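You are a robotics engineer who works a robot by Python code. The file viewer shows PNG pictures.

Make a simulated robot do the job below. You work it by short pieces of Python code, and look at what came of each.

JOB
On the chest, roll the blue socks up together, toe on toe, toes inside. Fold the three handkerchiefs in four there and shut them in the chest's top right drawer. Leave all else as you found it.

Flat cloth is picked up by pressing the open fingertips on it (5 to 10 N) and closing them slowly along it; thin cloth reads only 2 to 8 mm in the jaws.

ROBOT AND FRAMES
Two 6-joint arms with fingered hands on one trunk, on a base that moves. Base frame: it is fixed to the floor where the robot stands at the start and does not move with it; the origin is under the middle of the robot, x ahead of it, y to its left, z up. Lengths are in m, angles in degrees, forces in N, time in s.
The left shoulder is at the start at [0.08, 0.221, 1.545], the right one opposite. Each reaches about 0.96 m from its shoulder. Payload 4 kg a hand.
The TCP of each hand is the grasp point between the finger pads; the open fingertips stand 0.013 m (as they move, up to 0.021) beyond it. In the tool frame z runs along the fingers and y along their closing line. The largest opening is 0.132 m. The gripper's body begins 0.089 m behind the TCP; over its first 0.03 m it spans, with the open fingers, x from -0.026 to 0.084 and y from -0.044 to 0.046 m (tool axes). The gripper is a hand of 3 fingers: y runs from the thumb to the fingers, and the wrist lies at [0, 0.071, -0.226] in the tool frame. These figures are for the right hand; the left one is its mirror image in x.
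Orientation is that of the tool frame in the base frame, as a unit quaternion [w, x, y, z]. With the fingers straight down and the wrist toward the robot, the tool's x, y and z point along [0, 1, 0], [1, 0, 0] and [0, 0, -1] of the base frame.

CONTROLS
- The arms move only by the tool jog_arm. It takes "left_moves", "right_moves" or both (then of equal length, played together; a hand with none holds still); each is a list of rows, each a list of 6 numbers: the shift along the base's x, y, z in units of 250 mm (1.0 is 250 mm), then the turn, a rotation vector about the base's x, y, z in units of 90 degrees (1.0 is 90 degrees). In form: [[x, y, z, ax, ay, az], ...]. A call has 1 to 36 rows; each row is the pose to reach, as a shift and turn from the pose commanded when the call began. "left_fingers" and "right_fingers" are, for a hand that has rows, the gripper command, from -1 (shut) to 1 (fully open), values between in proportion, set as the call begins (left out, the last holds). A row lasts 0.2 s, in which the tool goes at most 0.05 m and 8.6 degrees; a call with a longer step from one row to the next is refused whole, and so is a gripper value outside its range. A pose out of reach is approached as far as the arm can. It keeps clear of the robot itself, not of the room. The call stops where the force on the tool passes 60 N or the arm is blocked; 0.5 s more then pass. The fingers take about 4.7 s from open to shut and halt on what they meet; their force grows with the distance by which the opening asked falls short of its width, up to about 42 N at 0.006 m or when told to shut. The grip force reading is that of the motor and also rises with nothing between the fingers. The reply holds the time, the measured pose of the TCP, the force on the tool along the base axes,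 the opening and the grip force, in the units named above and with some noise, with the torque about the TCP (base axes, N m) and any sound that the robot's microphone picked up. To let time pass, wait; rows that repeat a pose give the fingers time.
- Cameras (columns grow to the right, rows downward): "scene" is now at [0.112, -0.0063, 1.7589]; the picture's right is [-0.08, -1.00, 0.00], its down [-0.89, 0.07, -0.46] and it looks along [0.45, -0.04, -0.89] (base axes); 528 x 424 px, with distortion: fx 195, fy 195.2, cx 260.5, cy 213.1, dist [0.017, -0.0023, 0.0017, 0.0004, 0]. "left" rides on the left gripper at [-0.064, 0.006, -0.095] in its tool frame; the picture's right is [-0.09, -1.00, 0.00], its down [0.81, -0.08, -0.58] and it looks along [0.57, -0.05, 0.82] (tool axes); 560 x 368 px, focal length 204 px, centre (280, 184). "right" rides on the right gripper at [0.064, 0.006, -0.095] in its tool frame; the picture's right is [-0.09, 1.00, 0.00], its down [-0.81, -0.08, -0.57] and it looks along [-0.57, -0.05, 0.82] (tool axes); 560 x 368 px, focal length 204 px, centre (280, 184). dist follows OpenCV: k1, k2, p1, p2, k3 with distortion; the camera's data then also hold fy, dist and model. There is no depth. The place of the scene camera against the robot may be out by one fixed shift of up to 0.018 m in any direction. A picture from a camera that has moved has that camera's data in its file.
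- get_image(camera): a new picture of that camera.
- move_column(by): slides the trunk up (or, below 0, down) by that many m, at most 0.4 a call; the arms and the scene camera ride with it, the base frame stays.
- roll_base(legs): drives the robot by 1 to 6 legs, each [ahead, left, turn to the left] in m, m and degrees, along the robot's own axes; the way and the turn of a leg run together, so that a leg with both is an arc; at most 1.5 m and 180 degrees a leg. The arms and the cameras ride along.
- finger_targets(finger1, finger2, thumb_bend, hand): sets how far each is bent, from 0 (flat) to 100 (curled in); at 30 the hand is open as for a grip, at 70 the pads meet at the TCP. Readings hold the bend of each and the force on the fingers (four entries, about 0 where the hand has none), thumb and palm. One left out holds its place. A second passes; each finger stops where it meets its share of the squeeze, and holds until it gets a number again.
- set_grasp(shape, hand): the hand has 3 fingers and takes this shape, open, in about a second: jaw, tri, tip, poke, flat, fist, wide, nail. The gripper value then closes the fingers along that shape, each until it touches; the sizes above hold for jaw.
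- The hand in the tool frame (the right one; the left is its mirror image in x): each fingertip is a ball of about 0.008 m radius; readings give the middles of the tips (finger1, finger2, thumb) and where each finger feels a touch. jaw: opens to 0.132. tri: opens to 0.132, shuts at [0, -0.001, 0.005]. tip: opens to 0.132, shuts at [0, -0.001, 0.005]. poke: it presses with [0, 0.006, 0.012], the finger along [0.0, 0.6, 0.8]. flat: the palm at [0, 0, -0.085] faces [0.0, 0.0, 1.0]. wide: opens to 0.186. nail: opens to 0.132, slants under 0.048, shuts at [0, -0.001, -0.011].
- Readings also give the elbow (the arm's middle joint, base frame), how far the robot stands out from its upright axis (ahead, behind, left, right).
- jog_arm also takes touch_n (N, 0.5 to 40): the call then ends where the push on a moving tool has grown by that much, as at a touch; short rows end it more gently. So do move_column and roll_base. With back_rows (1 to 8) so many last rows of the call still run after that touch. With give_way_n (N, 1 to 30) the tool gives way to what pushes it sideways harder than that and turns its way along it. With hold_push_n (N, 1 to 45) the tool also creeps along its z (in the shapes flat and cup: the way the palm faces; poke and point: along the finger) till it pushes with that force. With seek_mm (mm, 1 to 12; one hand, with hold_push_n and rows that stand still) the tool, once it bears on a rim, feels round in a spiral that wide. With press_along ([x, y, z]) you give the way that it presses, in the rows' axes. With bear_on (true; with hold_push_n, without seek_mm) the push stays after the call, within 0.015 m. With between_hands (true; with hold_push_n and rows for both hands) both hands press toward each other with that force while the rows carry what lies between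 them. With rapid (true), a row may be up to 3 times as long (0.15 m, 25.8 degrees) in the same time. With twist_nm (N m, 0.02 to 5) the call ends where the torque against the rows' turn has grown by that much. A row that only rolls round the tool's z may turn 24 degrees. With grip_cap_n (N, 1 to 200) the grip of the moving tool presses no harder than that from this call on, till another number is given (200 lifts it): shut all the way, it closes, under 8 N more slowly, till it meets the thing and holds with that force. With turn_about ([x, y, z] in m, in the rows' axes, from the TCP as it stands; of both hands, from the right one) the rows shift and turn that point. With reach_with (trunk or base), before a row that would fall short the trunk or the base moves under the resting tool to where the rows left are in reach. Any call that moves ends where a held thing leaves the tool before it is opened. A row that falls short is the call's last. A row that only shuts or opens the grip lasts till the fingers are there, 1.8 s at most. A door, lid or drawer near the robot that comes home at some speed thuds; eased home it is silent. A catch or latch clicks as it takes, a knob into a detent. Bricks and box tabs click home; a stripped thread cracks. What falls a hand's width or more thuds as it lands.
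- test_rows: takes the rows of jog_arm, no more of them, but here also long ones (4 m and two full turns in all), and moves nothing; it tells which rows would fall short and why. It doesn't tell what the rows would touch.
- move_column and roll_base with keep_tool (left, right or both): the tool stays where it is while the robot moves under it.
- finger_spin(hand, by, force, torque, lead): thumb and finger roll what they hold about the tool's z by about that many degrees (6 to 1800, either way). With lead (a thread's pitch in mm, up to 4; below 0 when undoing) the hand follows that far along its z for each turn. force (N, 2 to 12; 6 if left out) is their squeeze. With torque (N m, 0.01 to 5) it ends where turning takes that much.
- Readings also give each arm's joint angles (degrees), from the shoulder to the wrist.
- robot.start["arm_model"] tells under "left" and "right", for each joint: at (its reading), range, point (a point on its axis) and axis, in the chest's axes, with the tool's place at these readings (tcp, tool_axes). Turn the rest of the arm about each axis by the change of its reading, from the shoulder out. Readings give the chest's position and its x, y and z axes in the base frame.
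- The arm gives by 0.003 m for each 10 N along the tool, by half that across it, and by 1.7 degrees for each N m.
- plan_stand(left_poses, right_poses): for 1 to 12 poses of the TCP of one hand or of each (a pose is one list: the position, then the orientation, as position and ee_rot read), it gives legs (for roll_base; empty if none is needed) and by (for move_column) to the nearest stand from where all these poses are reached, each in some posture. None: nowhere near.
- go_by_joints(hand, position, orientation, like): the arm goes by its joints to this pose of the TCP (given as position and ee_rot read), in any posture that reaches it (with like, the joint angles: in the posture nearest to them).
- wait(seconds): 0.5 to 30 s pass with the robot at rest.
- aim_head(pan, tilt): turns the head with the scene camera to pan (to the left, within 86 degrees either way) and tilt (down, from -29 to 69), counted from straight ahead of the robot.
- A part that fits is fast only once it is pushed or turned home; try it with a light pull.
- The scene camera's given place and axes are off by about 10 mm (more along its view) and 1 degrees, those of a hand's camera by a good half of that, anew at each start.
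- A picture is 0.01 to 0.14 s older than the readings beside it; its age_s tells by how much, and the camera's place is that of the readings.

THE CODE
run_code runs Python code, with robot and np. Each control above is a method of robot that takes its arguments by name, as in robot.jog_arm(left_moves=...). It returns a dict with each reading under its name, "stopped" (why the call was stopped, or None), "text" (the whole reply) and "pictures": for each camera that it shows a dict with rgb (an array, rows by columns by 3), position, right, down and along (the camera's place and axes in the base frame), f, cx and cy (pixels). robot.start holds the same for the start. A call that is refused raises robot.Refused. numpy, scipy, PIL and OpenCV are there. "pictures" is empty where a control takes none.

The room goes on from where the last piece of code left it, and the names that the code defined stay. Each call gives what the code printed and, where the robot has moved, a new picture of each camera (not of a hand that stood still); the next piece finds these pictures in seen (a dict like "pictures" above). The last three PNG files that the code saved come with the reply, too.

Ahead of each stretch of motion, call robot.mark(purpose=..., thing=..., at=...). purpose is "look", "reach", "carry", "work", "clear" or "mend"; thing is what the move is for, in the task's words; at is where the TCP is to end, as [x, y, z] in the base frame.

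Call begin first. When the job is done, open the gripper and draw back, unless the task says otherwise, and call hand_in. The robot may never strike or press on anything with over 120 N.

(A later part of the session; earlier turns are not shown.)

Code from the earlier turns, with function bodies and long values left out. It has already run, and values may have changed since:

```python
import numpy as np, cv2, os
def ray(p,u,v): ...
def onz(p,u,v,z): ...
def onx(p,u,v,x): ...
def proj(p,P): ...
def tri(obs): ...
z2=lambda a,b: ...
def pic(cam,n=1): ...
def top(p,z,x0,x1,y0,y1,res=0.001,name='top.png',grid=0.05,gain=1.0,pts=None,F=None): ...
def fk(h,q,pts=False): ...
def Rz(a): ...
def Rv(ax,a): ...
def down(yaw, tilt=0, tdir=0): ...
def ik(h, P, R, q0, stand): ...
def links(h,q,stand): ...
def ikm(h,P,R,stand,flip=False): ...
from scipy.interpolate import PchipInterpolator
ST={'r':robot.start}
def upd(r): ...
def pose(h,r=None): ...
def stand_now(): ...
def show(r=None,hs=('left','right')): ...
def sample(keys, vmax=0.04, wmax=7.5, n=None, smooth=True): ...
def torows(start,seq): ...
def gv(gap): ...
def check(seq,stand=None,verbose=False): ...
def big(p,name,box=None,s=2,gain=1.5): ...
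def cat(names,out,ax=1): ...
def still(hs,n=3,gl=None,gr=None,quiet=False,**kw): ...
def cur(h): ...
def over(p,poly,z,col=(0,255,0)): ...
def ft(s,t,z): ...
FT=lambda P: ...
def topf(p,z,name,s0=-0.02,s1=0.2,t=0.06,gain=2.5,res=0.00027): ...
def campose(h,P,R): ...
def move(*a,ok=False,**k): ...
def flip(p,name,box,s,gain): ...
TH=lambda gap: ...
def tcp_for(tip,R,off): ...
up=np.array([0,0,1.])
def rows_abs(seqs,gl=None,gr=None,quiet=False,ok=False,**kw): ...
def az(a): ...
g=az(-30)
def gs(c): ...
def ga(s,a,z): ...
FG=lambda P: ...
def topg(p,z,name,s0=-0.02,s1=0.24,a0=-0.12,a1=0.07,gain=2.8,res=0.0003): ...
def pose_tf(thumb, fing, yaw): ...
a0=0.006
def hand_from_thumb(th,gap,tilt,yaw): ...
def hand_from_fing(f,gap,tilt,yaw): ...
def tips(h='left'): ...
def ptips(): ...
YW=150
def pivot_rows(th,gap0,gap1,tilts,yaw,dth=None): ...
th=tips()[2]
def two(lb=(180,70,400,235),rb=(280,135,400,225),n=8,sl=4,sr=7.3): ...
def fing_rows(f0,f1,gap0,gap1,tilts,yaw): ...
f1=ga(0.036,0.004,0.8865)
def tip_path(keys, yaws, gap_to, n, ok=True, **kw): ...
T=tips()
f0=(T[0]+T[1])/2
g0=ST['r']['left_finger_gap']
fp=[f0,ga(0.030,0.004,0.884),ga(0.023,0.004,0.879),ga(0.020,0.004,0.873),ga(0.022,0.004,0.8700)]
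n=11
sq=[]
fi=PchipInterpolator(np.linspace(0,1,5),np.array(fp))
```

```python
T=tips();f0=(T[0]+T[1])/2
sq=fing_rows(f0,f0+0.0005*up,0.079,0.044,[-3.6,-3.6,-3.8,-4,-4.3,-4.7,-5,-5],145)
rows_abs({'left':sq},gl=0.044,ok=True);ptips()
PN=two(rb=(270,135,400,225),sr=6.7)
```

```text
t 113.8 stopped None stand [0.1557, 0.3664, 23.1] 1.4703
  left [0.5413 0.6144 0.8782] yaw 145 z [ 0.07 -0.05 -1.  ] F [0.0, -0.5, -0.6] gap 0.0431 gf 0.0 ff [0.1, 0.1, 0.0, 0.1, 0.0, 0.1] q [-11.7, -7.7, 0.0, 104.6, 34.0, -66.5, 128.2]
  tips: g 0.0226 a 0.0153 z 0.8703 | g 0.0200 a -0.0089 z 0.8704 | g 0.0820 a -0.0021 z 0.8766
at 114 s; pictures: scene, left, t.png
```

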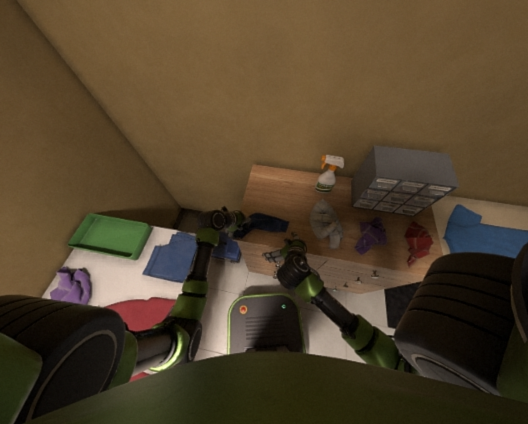

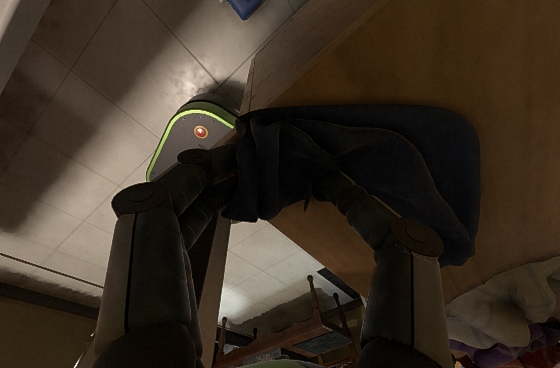

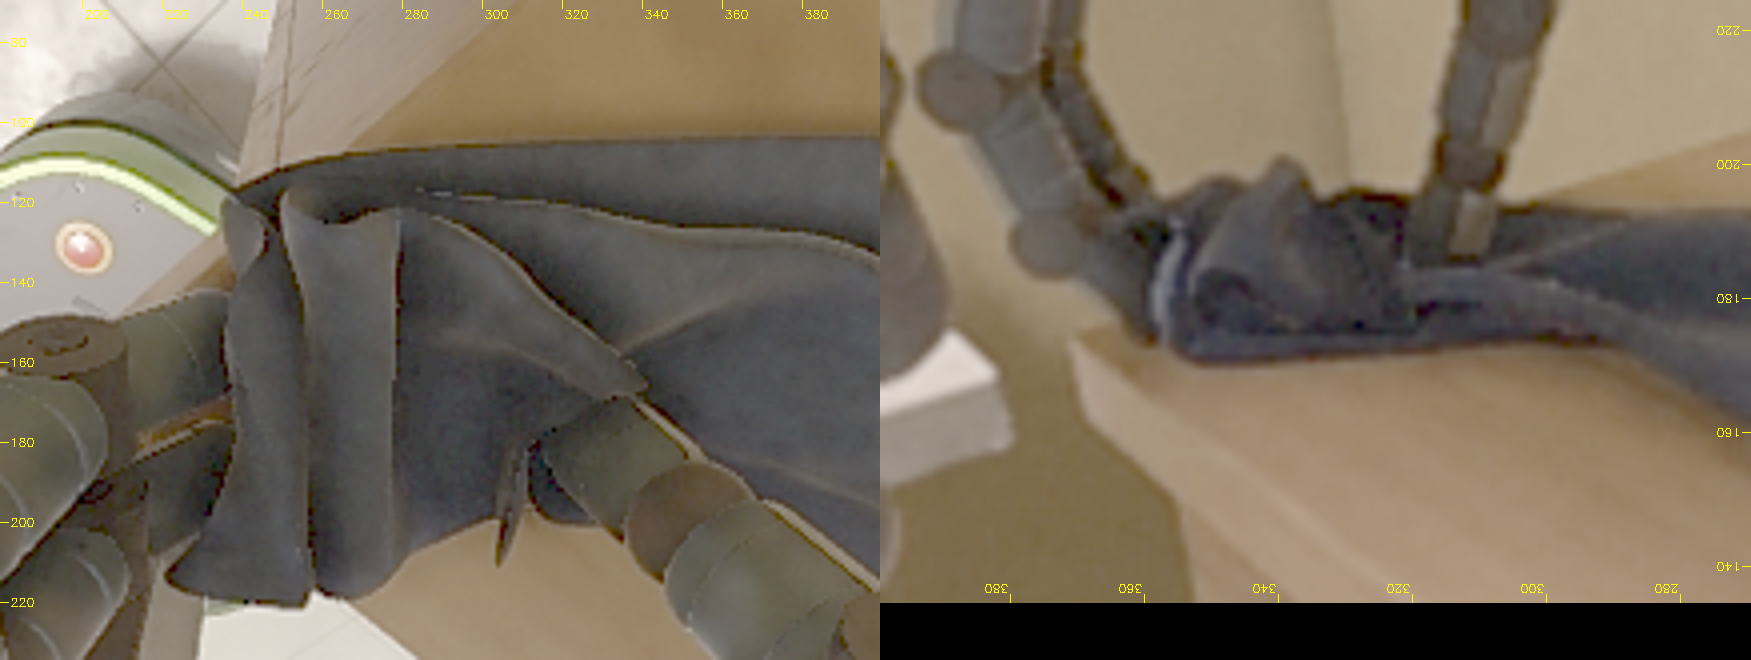

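```python
th=tips()[2]
sq=pivot_rows(th,0.043,0.030,[-1,4,9,14,19],145)
rows_abs({'left':sq},gl=0.030,ok=True);ptips()
PN=two(rb=(270,135,400,225),sr=6.7);os.rename('t.png','s.png')
sq=pivot_rows(th,0.030,0.015,[25,31,37,42,46],145,dth=[0.0005*k*up for k in range(5)])
rows_abs({'left':sq},gl=0.015,ok=True);ptips()
PN=two(rb=(270,135,400,225),sr=6.7)
```

```text
t 115.4 stopped None stand [0.1557, 0.3664, 23.1] 1.4703
  left [0.5497 0.6084 0.8882] yaw 145 z [-0.27  0.19 -0.94] F [-0.4, 0.2, 0.1] gap 0.0305 gf 0.0 ff [0.1, 0.0, 0.1, 0.0, 0.0, 0.0] q [-22.6, 4.8, 0.0, 95.8, 12.0, -83.4, 144.6]
  tips: g 0.0391 a 0.0136 z 0.8911 | g 0.0361 a -0.0101 z 0.8915 | g 0.0824 a -0.0022 z 0.8756
t 116.9 stopped None stand [0.1557, 0.3664, 23.1] 1.4703
  left [0.5606 0.6009 0.8927] yaw 145 z [-0.59  0.41 -0.7 ] F [-0.5, 0.1, 0.7] gap 0.0143 gf 0.1 ff [0.0, 0.0, 0.1, 0.0, 0.0, 0.0] q [-30.3, 21.0, 0.0, 69.9, -2.7, -96.0, 151.8]
  tips: g 0.0601 a 0.0122 z 0.8997 | g 0.0588 a -0.0124 z 0.8994 | g 0.0829 a -0.0016 z 0.8773
at 117 s; pictures: scene, left, s.png, t.png
```

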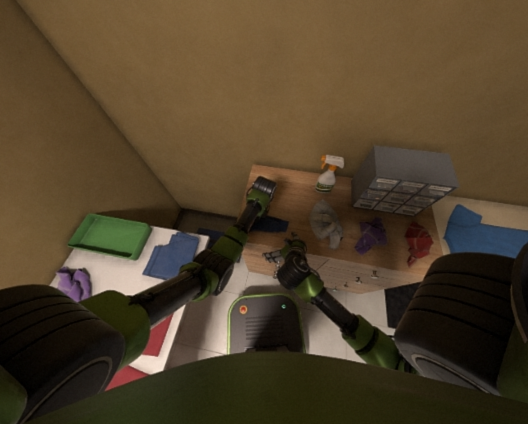

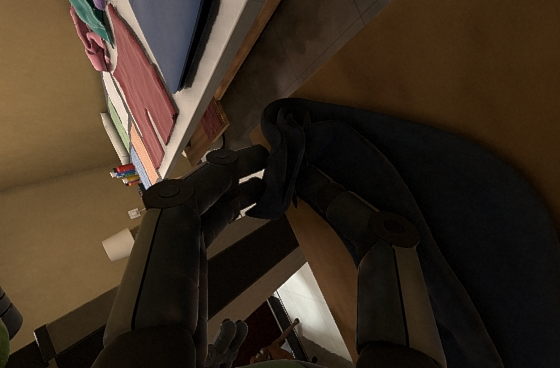

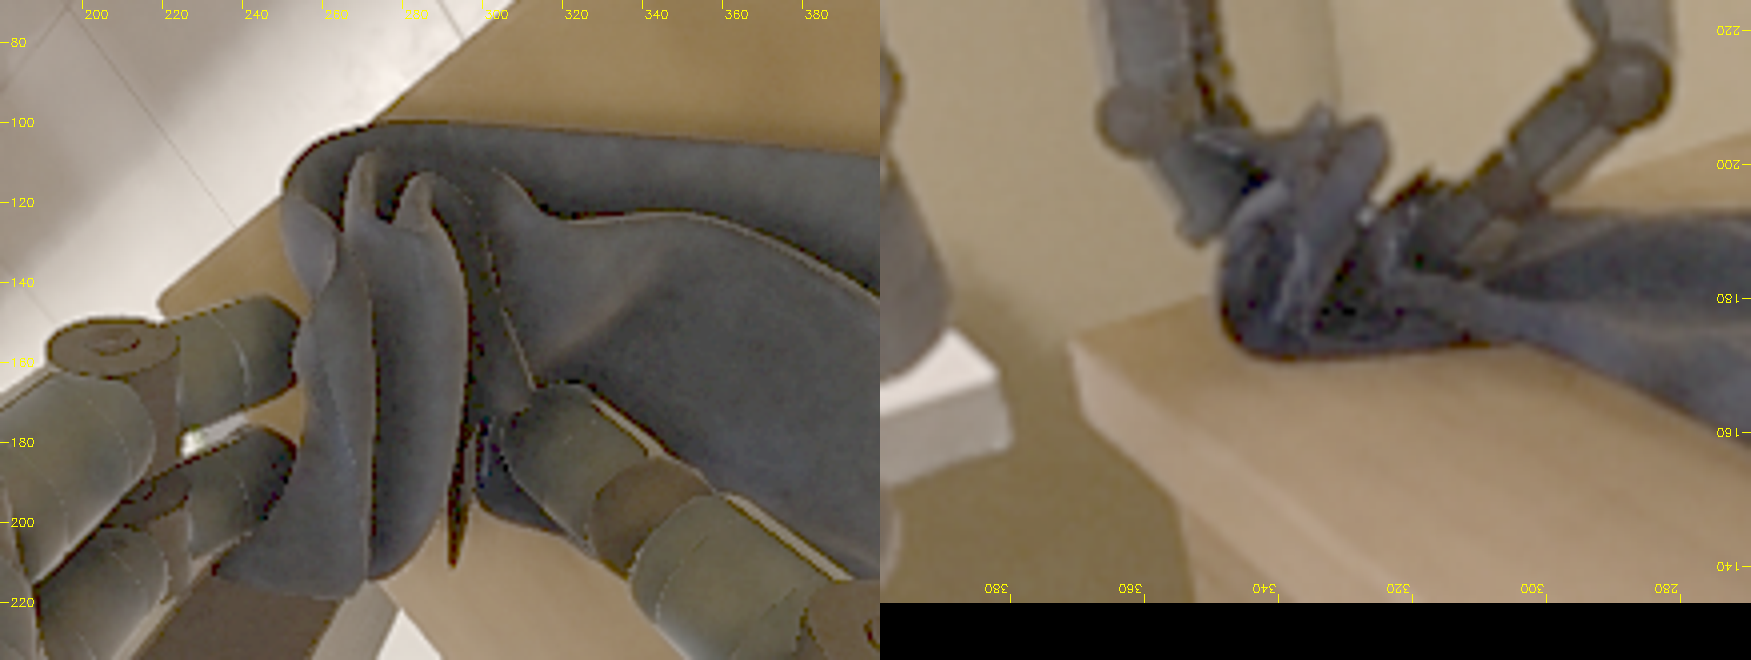

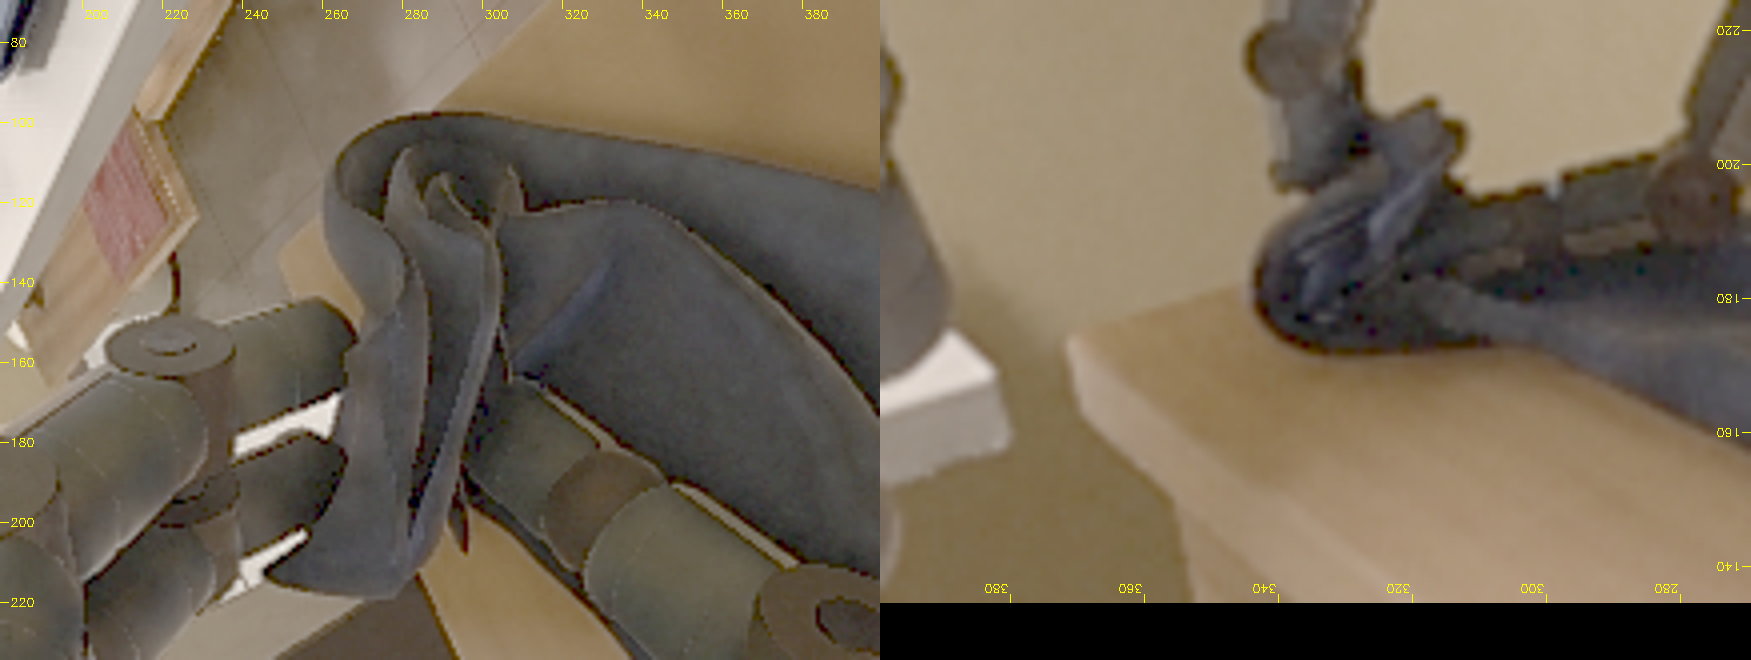

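```python
robot.mark(purpose='mend',thing='outer toe end of the sock roll',at=list(ga(0.11,0,0.89)))
gp=ST['r']['left_finger_gap']
ks=[hand_from_fing(ga(0.072,0,0.9005),gp,42,145),hand_from_fing(ga(0.086,0,0.898),gp,36,145),hand_from_fing(ga(0.098,-0.001,0.894),gp,28,145)]
move(ks,None,vmax=0.008,ok=True);ptips()
PN=two(rb=(260,135,390,225),sr=6.7,lb=(150,70,370,235))
```

```text
t 118.6 stopped None stand [0.1557, 0.3664, 23.1] 1.4703
  left [0.5942 0.5799 0.8908] yaw 145 z [-0.38  0.27 -0.88] F [-0.5, 0.6, 0.8] gap 0.0143 gf 0.0 ff [0.0, 0.0, 0.1, 0.1, 0.0, 0.0] q [-28.5, 16.7, 0.0, 80.0, 5.9, -86.1, 150.2]
  tips: g 0.0983 a 0.0109 z 0.8928 | g 0.0970 a -0.0137 z 0.8927 | g 0.1268 a -0.0034 z 0.8789
at 119 s; pictures: scene, left, t.png
```

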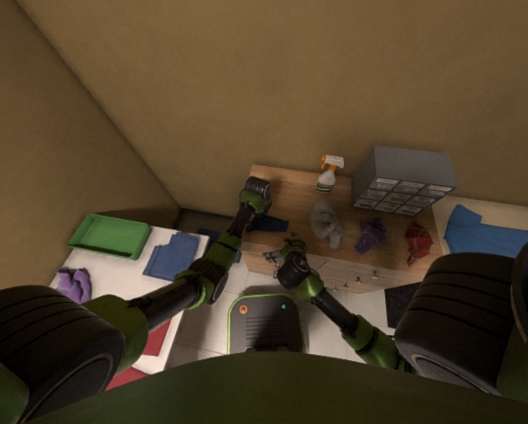

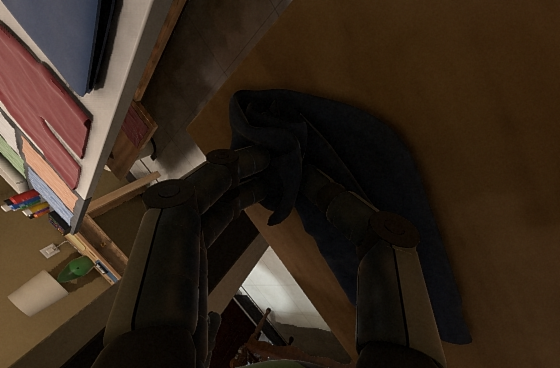

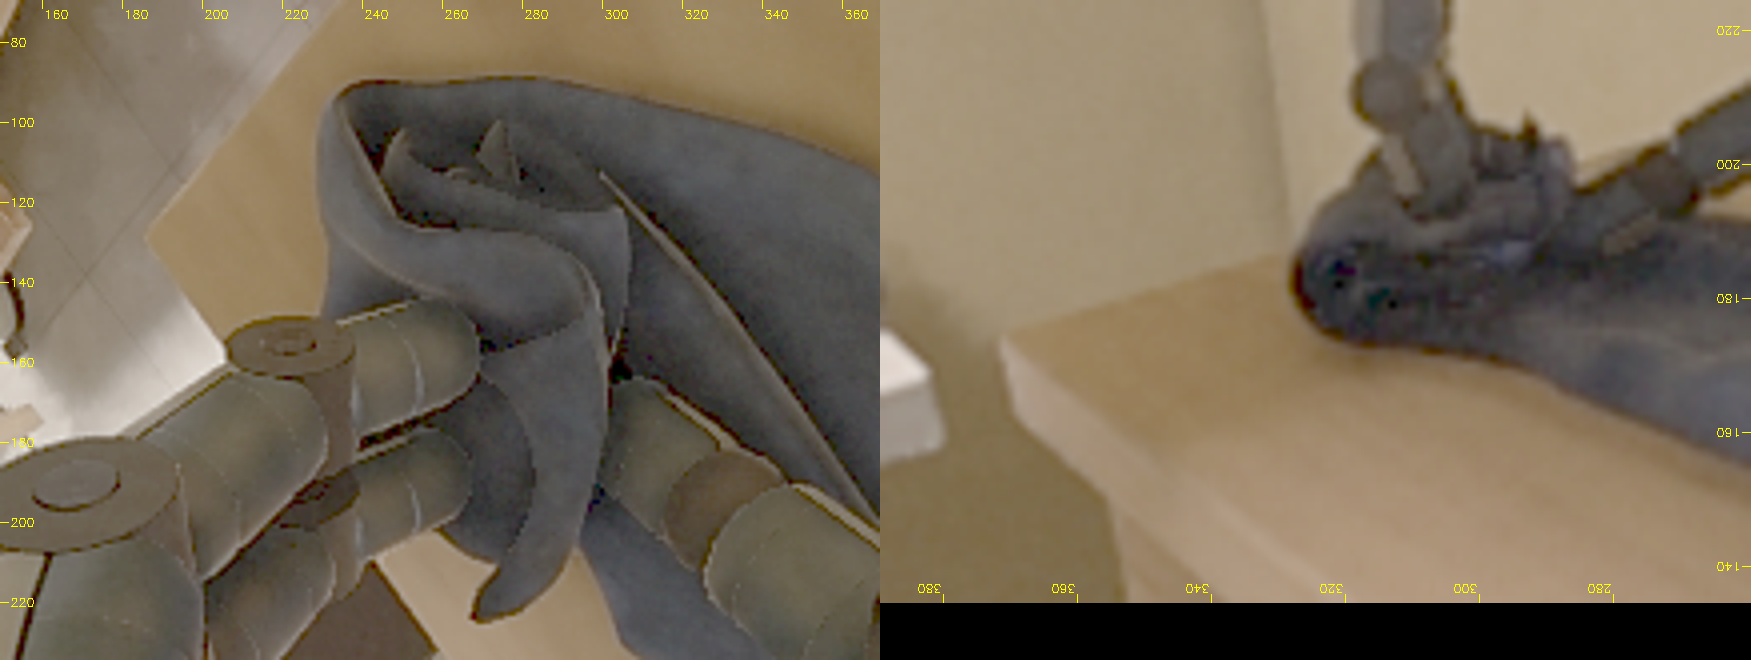

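```python
ks=[hand_from_fing(ga(0.098,-0.002,0.903),gp,26,144),hand_from_fing(ga(0.106,-0.003,0.912),gp,23,143),hand_from_fing(ga(0.122,-0.005,0.912),gp,20,142)]
move(ks,None,vmax=0.008,ok=True);ptips()
PN=two(rb=(250,135,380,225),sr=6.7,lb=(150,70,370,235))
```

```text
t 120.5 stopped None stand [0.1557, 0.3664, 23.1] 1.4703
  left [0.6125 0.5641 0.9108] yaw 142 z [-0.27  0.21 -0.94] F [-0.9, 0.3, 0.2] gap 0.0143 gf 0.0 ff [0.1, 0.0, 0.0, 0.0, 0.0, 0.0] q [-28.3, 15.4, 0.0, 85.7, 10.5, -84.1, 147.8]
  tips: g 0.1226 a 0.0067 z 0.9106 | g 0.1202 a -0.0175 z 0.9105 | g 0.1520 a -0.0087 z 0.9008
at 121 s; pictures: scene, left, t.png
```

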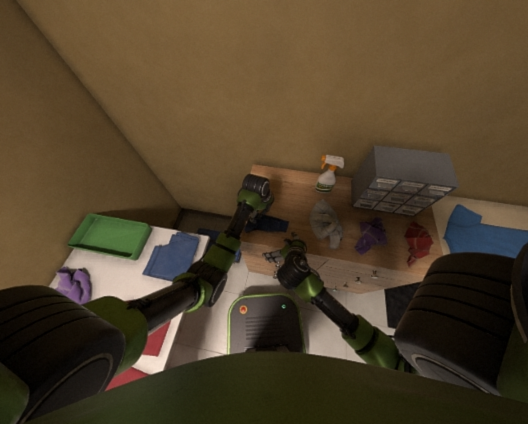

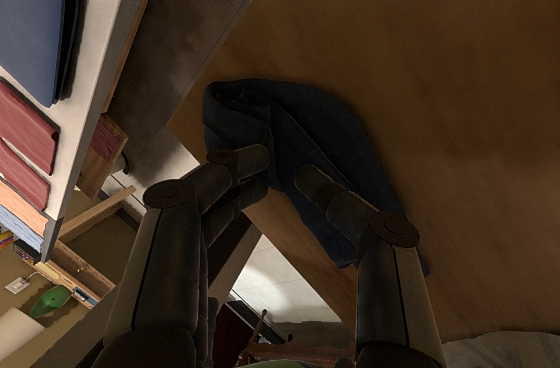

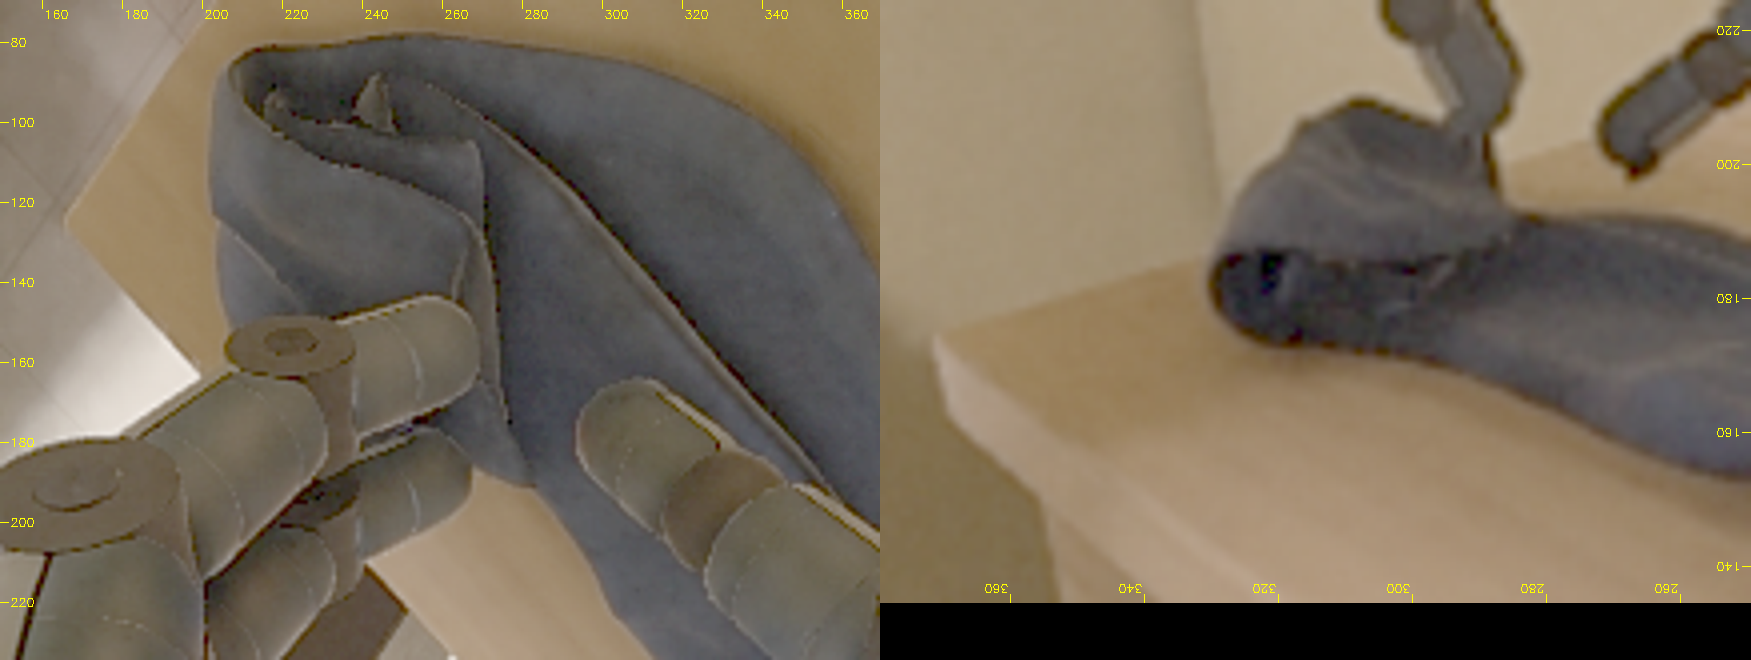

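```python
ks=[hand_from_fing(ga(0.136,-0.006,0.903),gp,17,141),hand_from_fing(ga(0.150,-0.008,0.890),gp,12,140),hand_from_fing(ga(0.156,-0.008,0.905),gp,8,140),hand_from_fing(ga(0.12,-0.005,0.93),gp,2,140),hand_from_fing(ga(0.085,-0.003,0.93),gp,-2,140)]
move(ks[:3],None,vmax=0.012,ok=True)
move(ks[3:],None,vmax=0.02,gl=0.06,ok=True);ptips()
PN=two(rb=(230,135,380,235),sr=6,lb=(150,50,420,235),sl=3.3)
topg(PN['left'],0.866,'u.png',s0=0.0,s1=0.3,a0=-0.17);
```

```text
t 122.1 stopped None stand [0.1557, 0.3664, 23.1] 1.4703
  left [0.6401 0.5438 0.9071] yaw 140 z [-0.1   0.09 -0.99] F [0.0, 0.6, -0.4] gap 0.0143 gf 0.1 ff [0.0, 0.1, 0.0, 0.0, 0.1, 0.0] q [-27.1, 13.5, 0.0, 87.2, 18.7, -74.5, 143.0]
t 123.7 stopped None stand [0.1557, 0.3664, 23.1] 1.4703
  left [0.5805 0.5846 0.9356] yaw 140 z [ 0.03 -0.02 -1.  ] F [-0.2, -0.6, -0.4] gap 0.0591 gf 0.0 ff [0.0, 0.0, 0.1, 0.1, 0.0, 0.1] q [-18.0, 0.4, 0.0, 106.6, 28.9, -76.4, 135.7]
  tips: g 0.0638 a 0.0131 z 0.9284 | g 0.0598 a -0.0105 z 0.9284 | g 0.1372 a -0.0127 z 0.9317
at 124 s; pictures: scene, left, t.png, u.png
```

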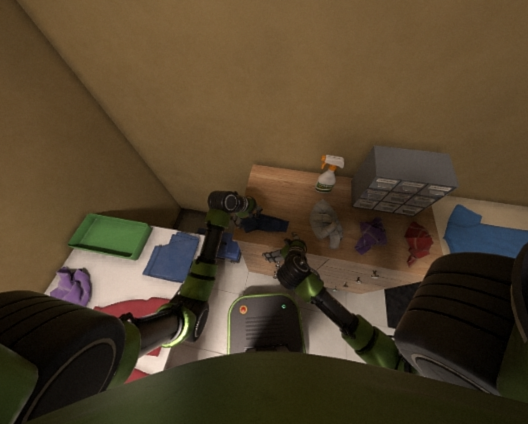

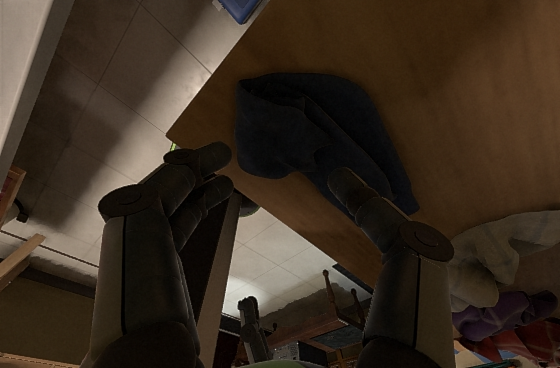

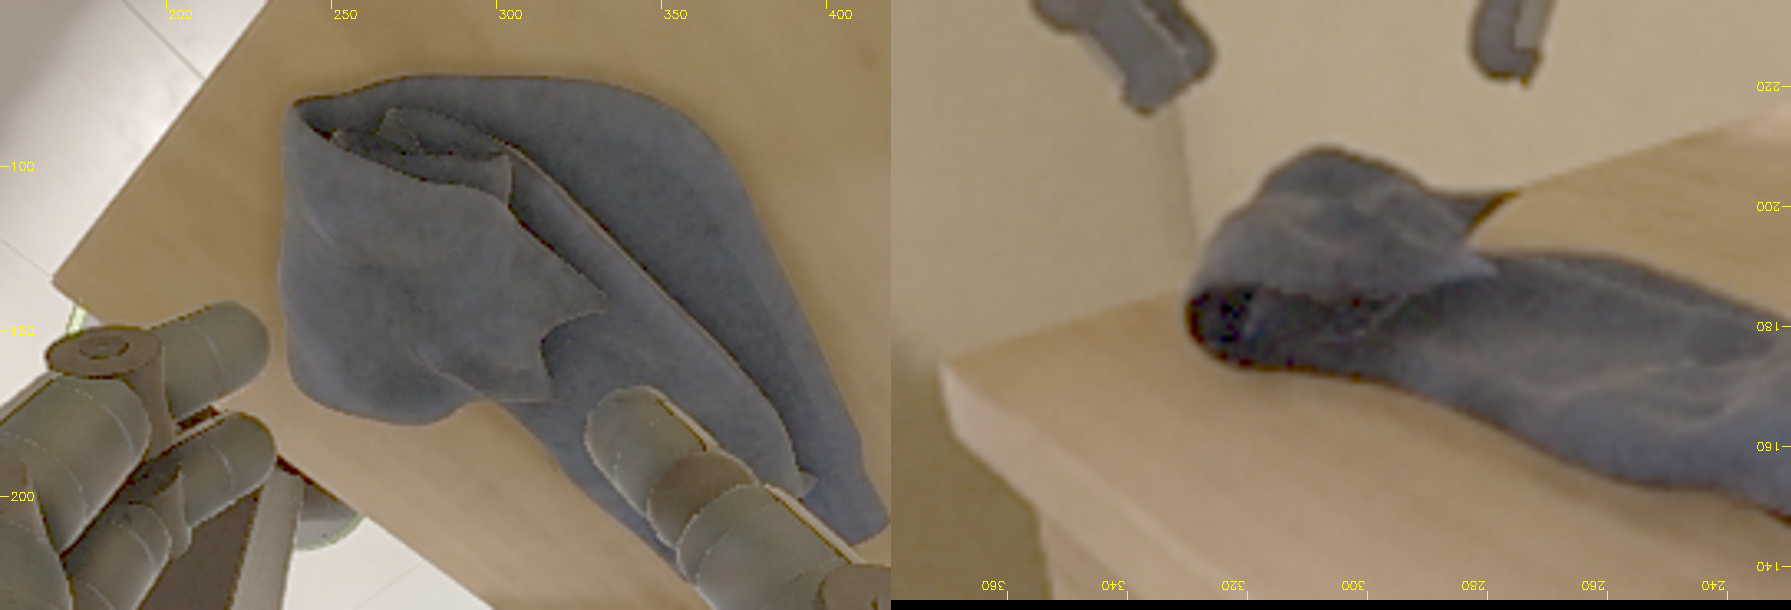

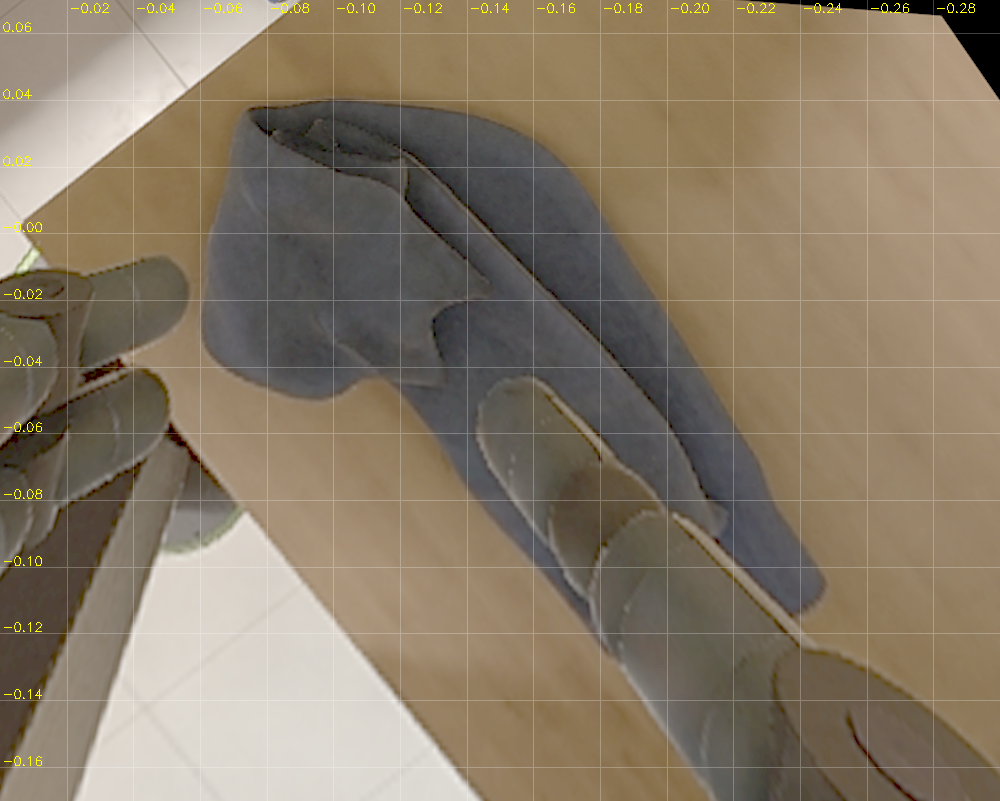

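```python
Lp,Rp=PN['left'],PN['right']
for nm,a,b in(('far ear',(333,140),(275,202)),('near ear',(316,171),(278,189.5)),('notch',(314,153),(283,194)),('nose near',(239,163),(330,182))):
    X,e=tri([(Lp,*a),(Rp,*b)]);print(nm,gs(X),np.round(e,4))
for z in(0.865,0.872,0.88): print('nose far',gs(onz(Lp,236,86,z)),'mid',gs(onz(Lp,234,130,z)),'inner front',gs(onz(Lp,304,100,z+0.012)))
top(pic('scene',6),0.861,0.45,0.75,0.33,0.68,res=0.0005,name='u.png',gain=2.2);
```

```text
far ear g 0.1416 a -0.0041 z 0.8915 [0.0023 0.0023]
near ear g 0.1327 a -0.0343 z 0.8844 [0.004 0.004]
notch g 0.1290 a -0.0167 z 0.8848 [0.0024 0.0024]
nose near g 0.0656 a -0.0245 z 0.8746 [0.0021 0.0021]
nose far g 0.0716 a 0.0339 z 0.8650 mid g 0.0632 a 0.0011 z 0.8650 inner front g 0.1202 a 0.0225 z 0.8770
nose far g 0.0728 a 0.0350 z 0.8720 mid g 0.0647 a 0.0036 z 0.8720 inner front g 0.1193 a 0.0241 z 0.8840
nose far g 0.0743 a 0.0362 z 0.8800 mid g 0.0666 a 0.0063 z 0.8800 inner front g 0.1183 a 0.0260 z 0.8920
at 124 s; pictures: u.png
```

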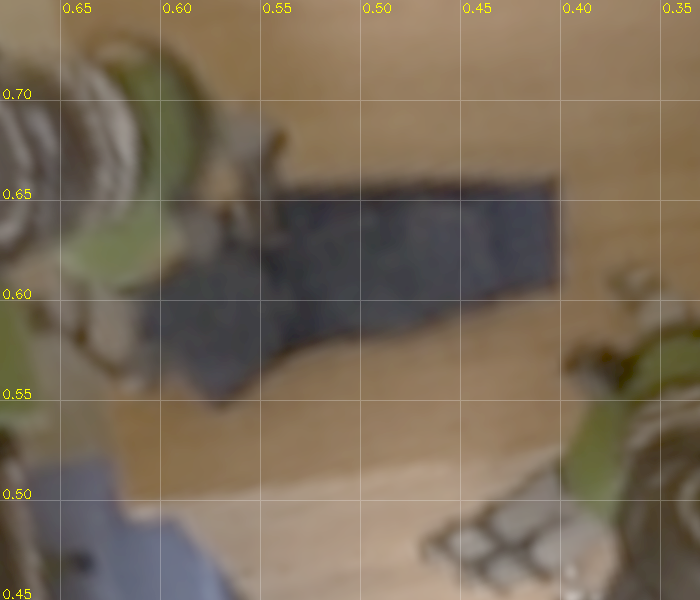

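```python
robot.mark(purpose='work',thing='tuck the toes into the sock roll',at=list(ga(0.085,-0.002,0.879)))
YW=136
f1=ga(0.054,0.006,0.870)
move([hand_from_fing(ga(0.053,0.006,0.90),0.059,-6,YW),hand_from_fing(f1,0.059,-8.5,YW)],None,vmax=0.014,ok=True);ptips()
PN=two(rb=(230,135,380,235),sr=6,lb=(150,50,420,235),sl=3.3);os.rename('t.png','s.png')
sq=fing_rows(f1,f1+0.001*g,0.059,0.035,[-8,-8,-8,-8,-8.5,-8.5],YW)
rows_abs({'left':sq},gl=0.035,ok=True);ptips()
PN=two(rb=(230,135,380,235),sr=6,lb=(150,50,420,235),sl=3.3)
```

```text
t 125.2 stopped None stand [0.1557, 0.3664, 23.1] 1.4704
  left [0.5727 0.5918 0.8804] yaw 136 z [ 0.11 -0.1  -0.99] F [-0.8, -0.7, 0.9] gap 0.0591 gf 0.1 ff [1.2, 0.1, 0.0, 0.0, 0.0, 0.0] q [-13.1, -3.3, 0.0, 99.6, 40.6, -68.4, 120.1]
  * left_touch: [[-0.0113, 0.039, 0.0147], -, -]
  tips: g 0.0559 a 0.0176 z 0.8687 | g 0.0503 a -0.0056 z 0.8688 | g 0.1264 a -0.0130 z 0.8811
t 128.9 stopped None stand [0.1557, 0.3664, 23.1] 1.4703
  left [0.5649 0.5998 0.8779] yaw 136 z [ 0.11 -0.1  -0.99] F [0.1, -0.5, -0.2] gap 0.0185 gf 0.9 ff [0.0, 0.0, 0.1, 0.0, 0.0, 0.0] q [-11.6, -4.2, 0.0, 100.1, 41.2, -69.1, 118.8]
  tips: g 0.0655 a 0.0152 z 0.8717 | g 0.0607 a -0.0078 z 0.8706 | g 0.0940 a -0.0038 z 0.8775
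at 129 s; pictures: scene, left, s.png, t.png
```

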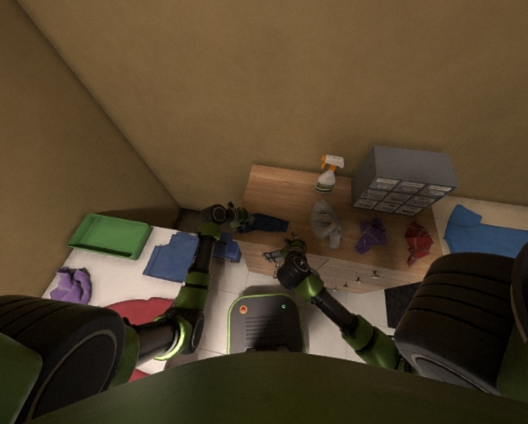

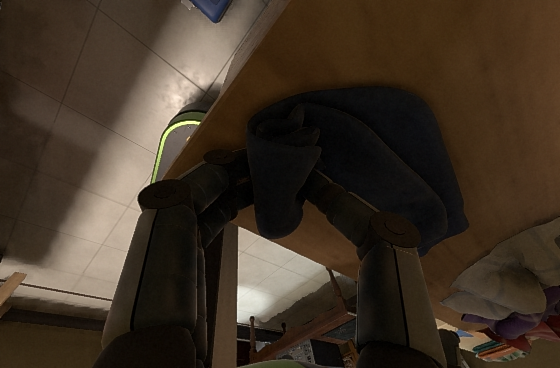

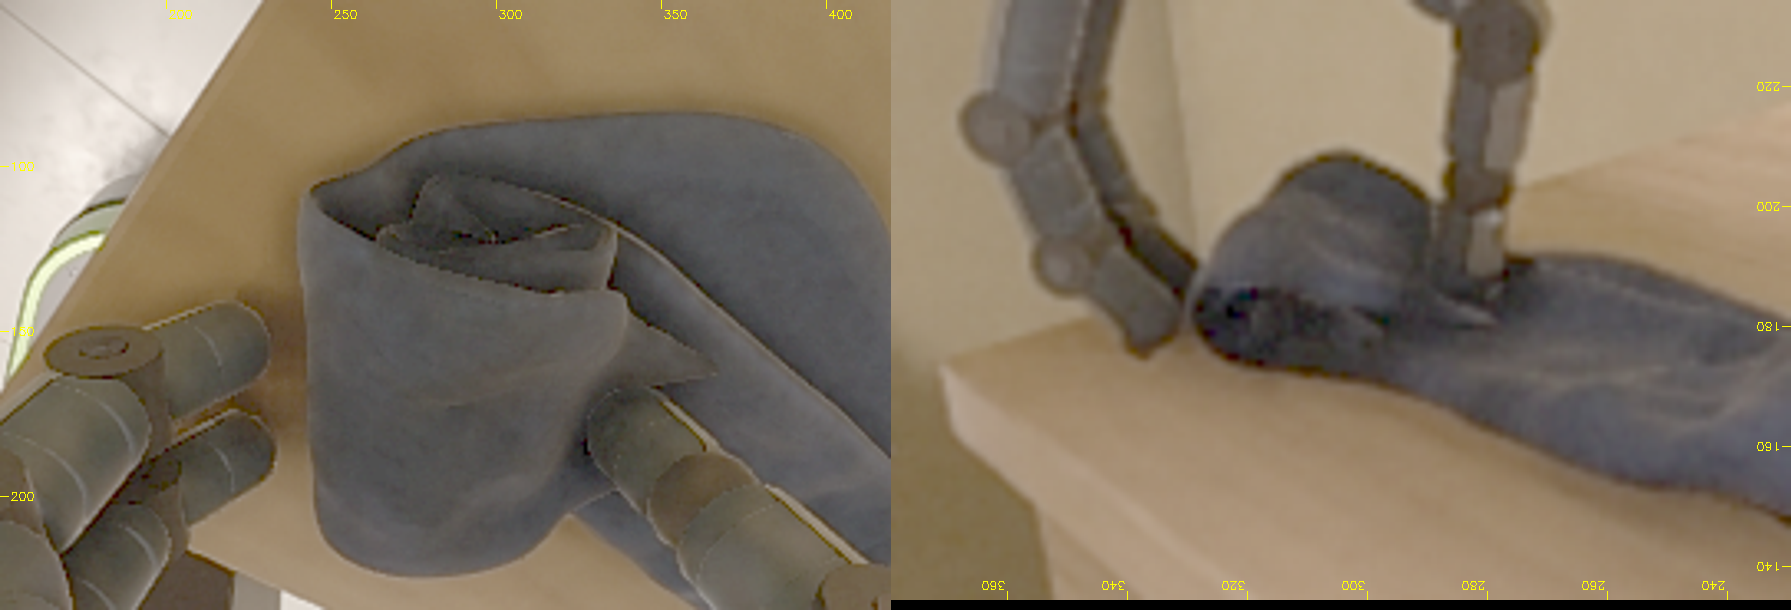

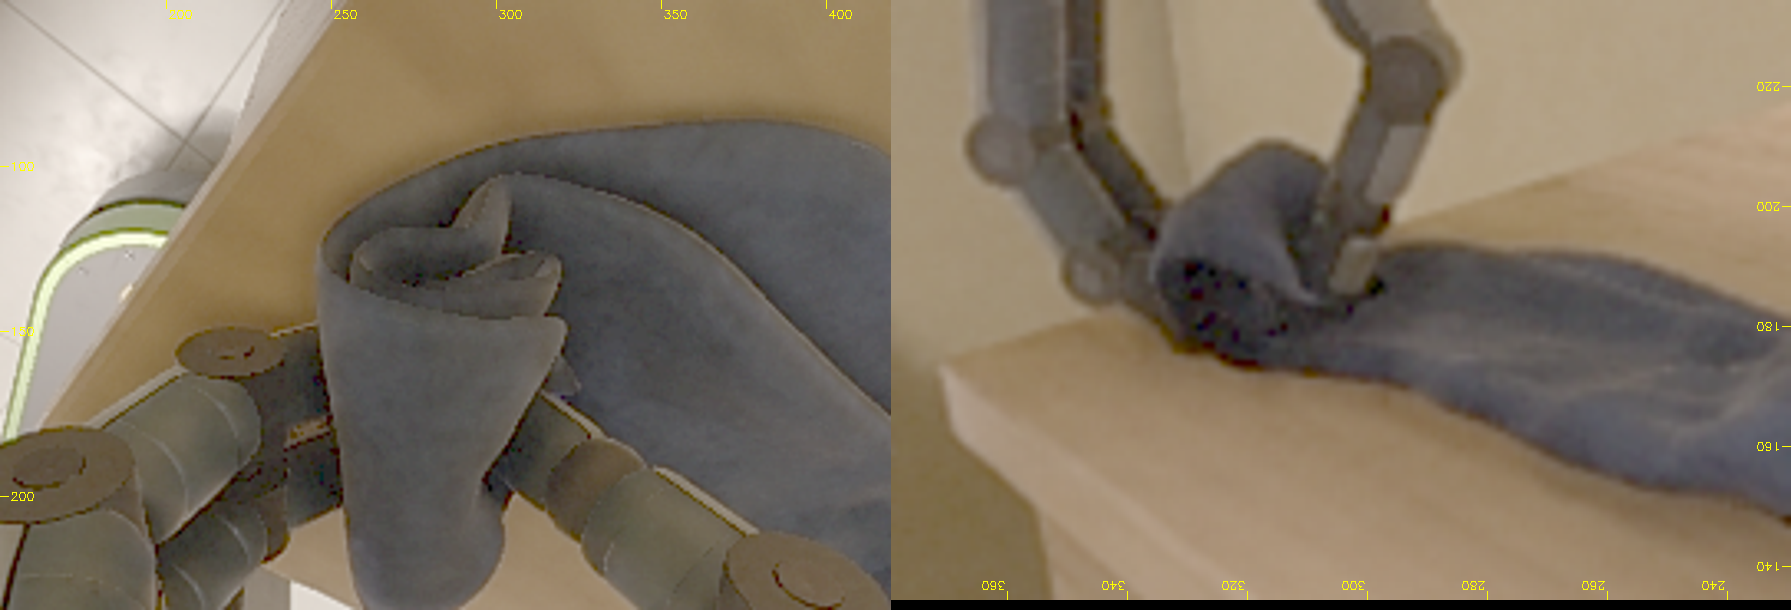

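```python
robot.mark(purpose='work',thing='roll the blue socks up',at=list(ga(0.10,-0.005,0.895)))
def thumb_off(): return np.array(ST['r']['left_fingertips'][2])
def fing_off(): return np.mean(ST['r']['left_fingertips'][:2],0)
th=tips()[2];o=thumb_off();ks=[]
for u in np.linspace(0.2,1,5):
    R=down(136-14*u,-8.5+58.5*u,316-14*u);ks.append((th+az(-48)*0.013*u+0.0035*u*up-R@o,R))
move(ks,None,dry=True)
move(ks,None,wmax=7,ok=True);ptips()
PN=two(rb=(230,135,380,235),sr=6,lb=(150,50,420,235),sl=3.3)
```

```text
left rows 9 max err 0.0000 at 0 end err 0.0000 min [-37.  -2.   0.  66.  -7. -96. 122.] max [-14.  23.   0.  99.  36. -72. 135.] elbow [0.3169 0.5575 1.1404]
every row is in reach
left fingertips at the last pose, as now bent (base frame): [[0.584, 0.603, 0.904], [0.563, 0.592, 0.904], [0.585, 0.579, 0.88]]
t 131.6 stopped None stand [0.1557, 0.3664, 23.1] 1.4703
  left [0.5811 0.5856 0.8945] yaw 122 z [-0.4   0.65 -0.64] F [-0.4, 1.4, 1.1] gap 0.0179 gf 1.3 ff [0.0, 0.1, 0.1, 0.1, 0.0, 0.0] q [-36.8, 22.2, 0.0, 66.9, -7.1, -96.0, 135.0]
  tips: g 0.0929 a 0.0126 z 0.9039 | g 0.0806 a -0.0080 z 0.9043 | g 0.1065 a -0.0070 z 0.8786
at 132 s; pictures: scene, left, t.png
```

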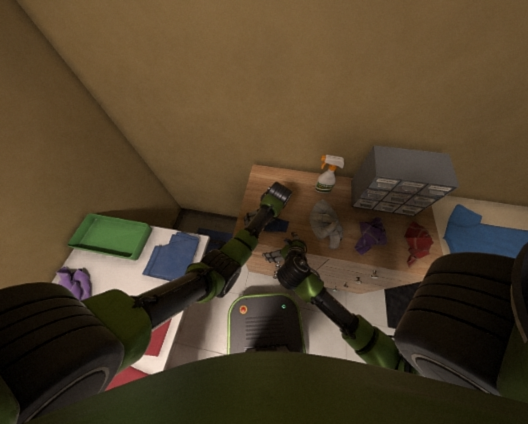

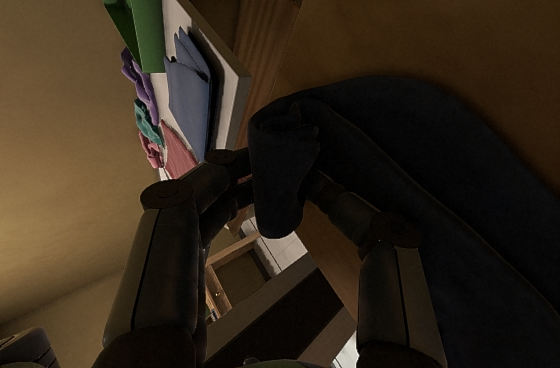

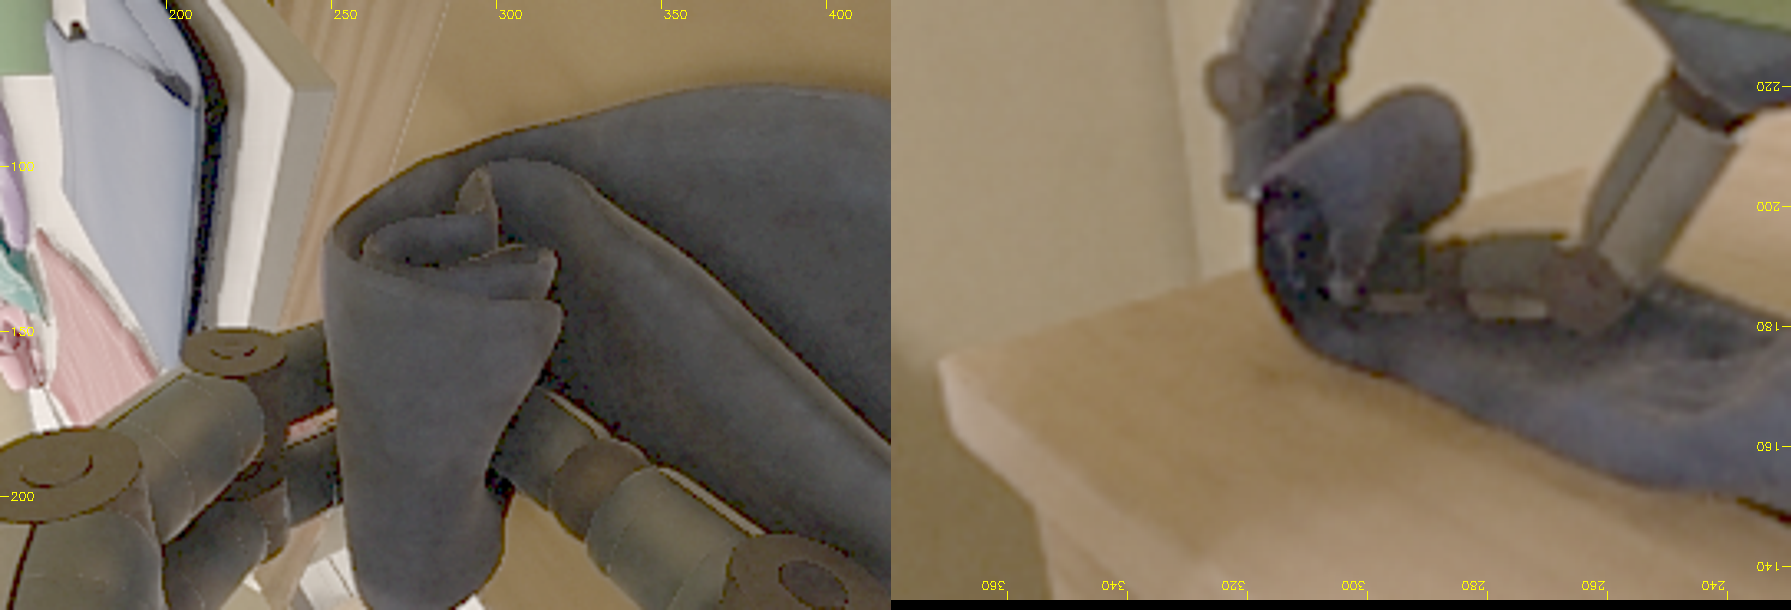

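```python
YW=122
T=tips();f0=(T[0]+T[1])/2
sq=fing_rows(f0,f0-0.003*up,0.018,0.041,[43,36,30,25,22,21],YW)
rows_abs({'left':sq},gl=0.041,ok=True);ptips()
PN=two(rb=(230,135,380,235),sr=6,lb=(150,50,420,235),sl=3.3)
```

```text
t 133.3 stopped None stand [0.1557, 0.3664, 23.1] 1.4703
  left [0.5882 0.5735 0.8952] yaw 122 z [-0.19  0.3  -0.93] F [-0.1, 0.2, 0.6] gap 0.042 gf 0.0 ff [0.1, 0.0, 0.0, 0.0, 0.1, 0.1] q [-28.1, 11.2, 0.0, 88.8, 15.1, -88.2, 127.7]
  tips: g 0.0916 a 0.0124 z 0.8996 | g 0.0802 a -0.0071 z 0.9006 | g 0.1350 a -0.0242 z 0.8813
at 133 s; pictures: scene, left, t.png
```

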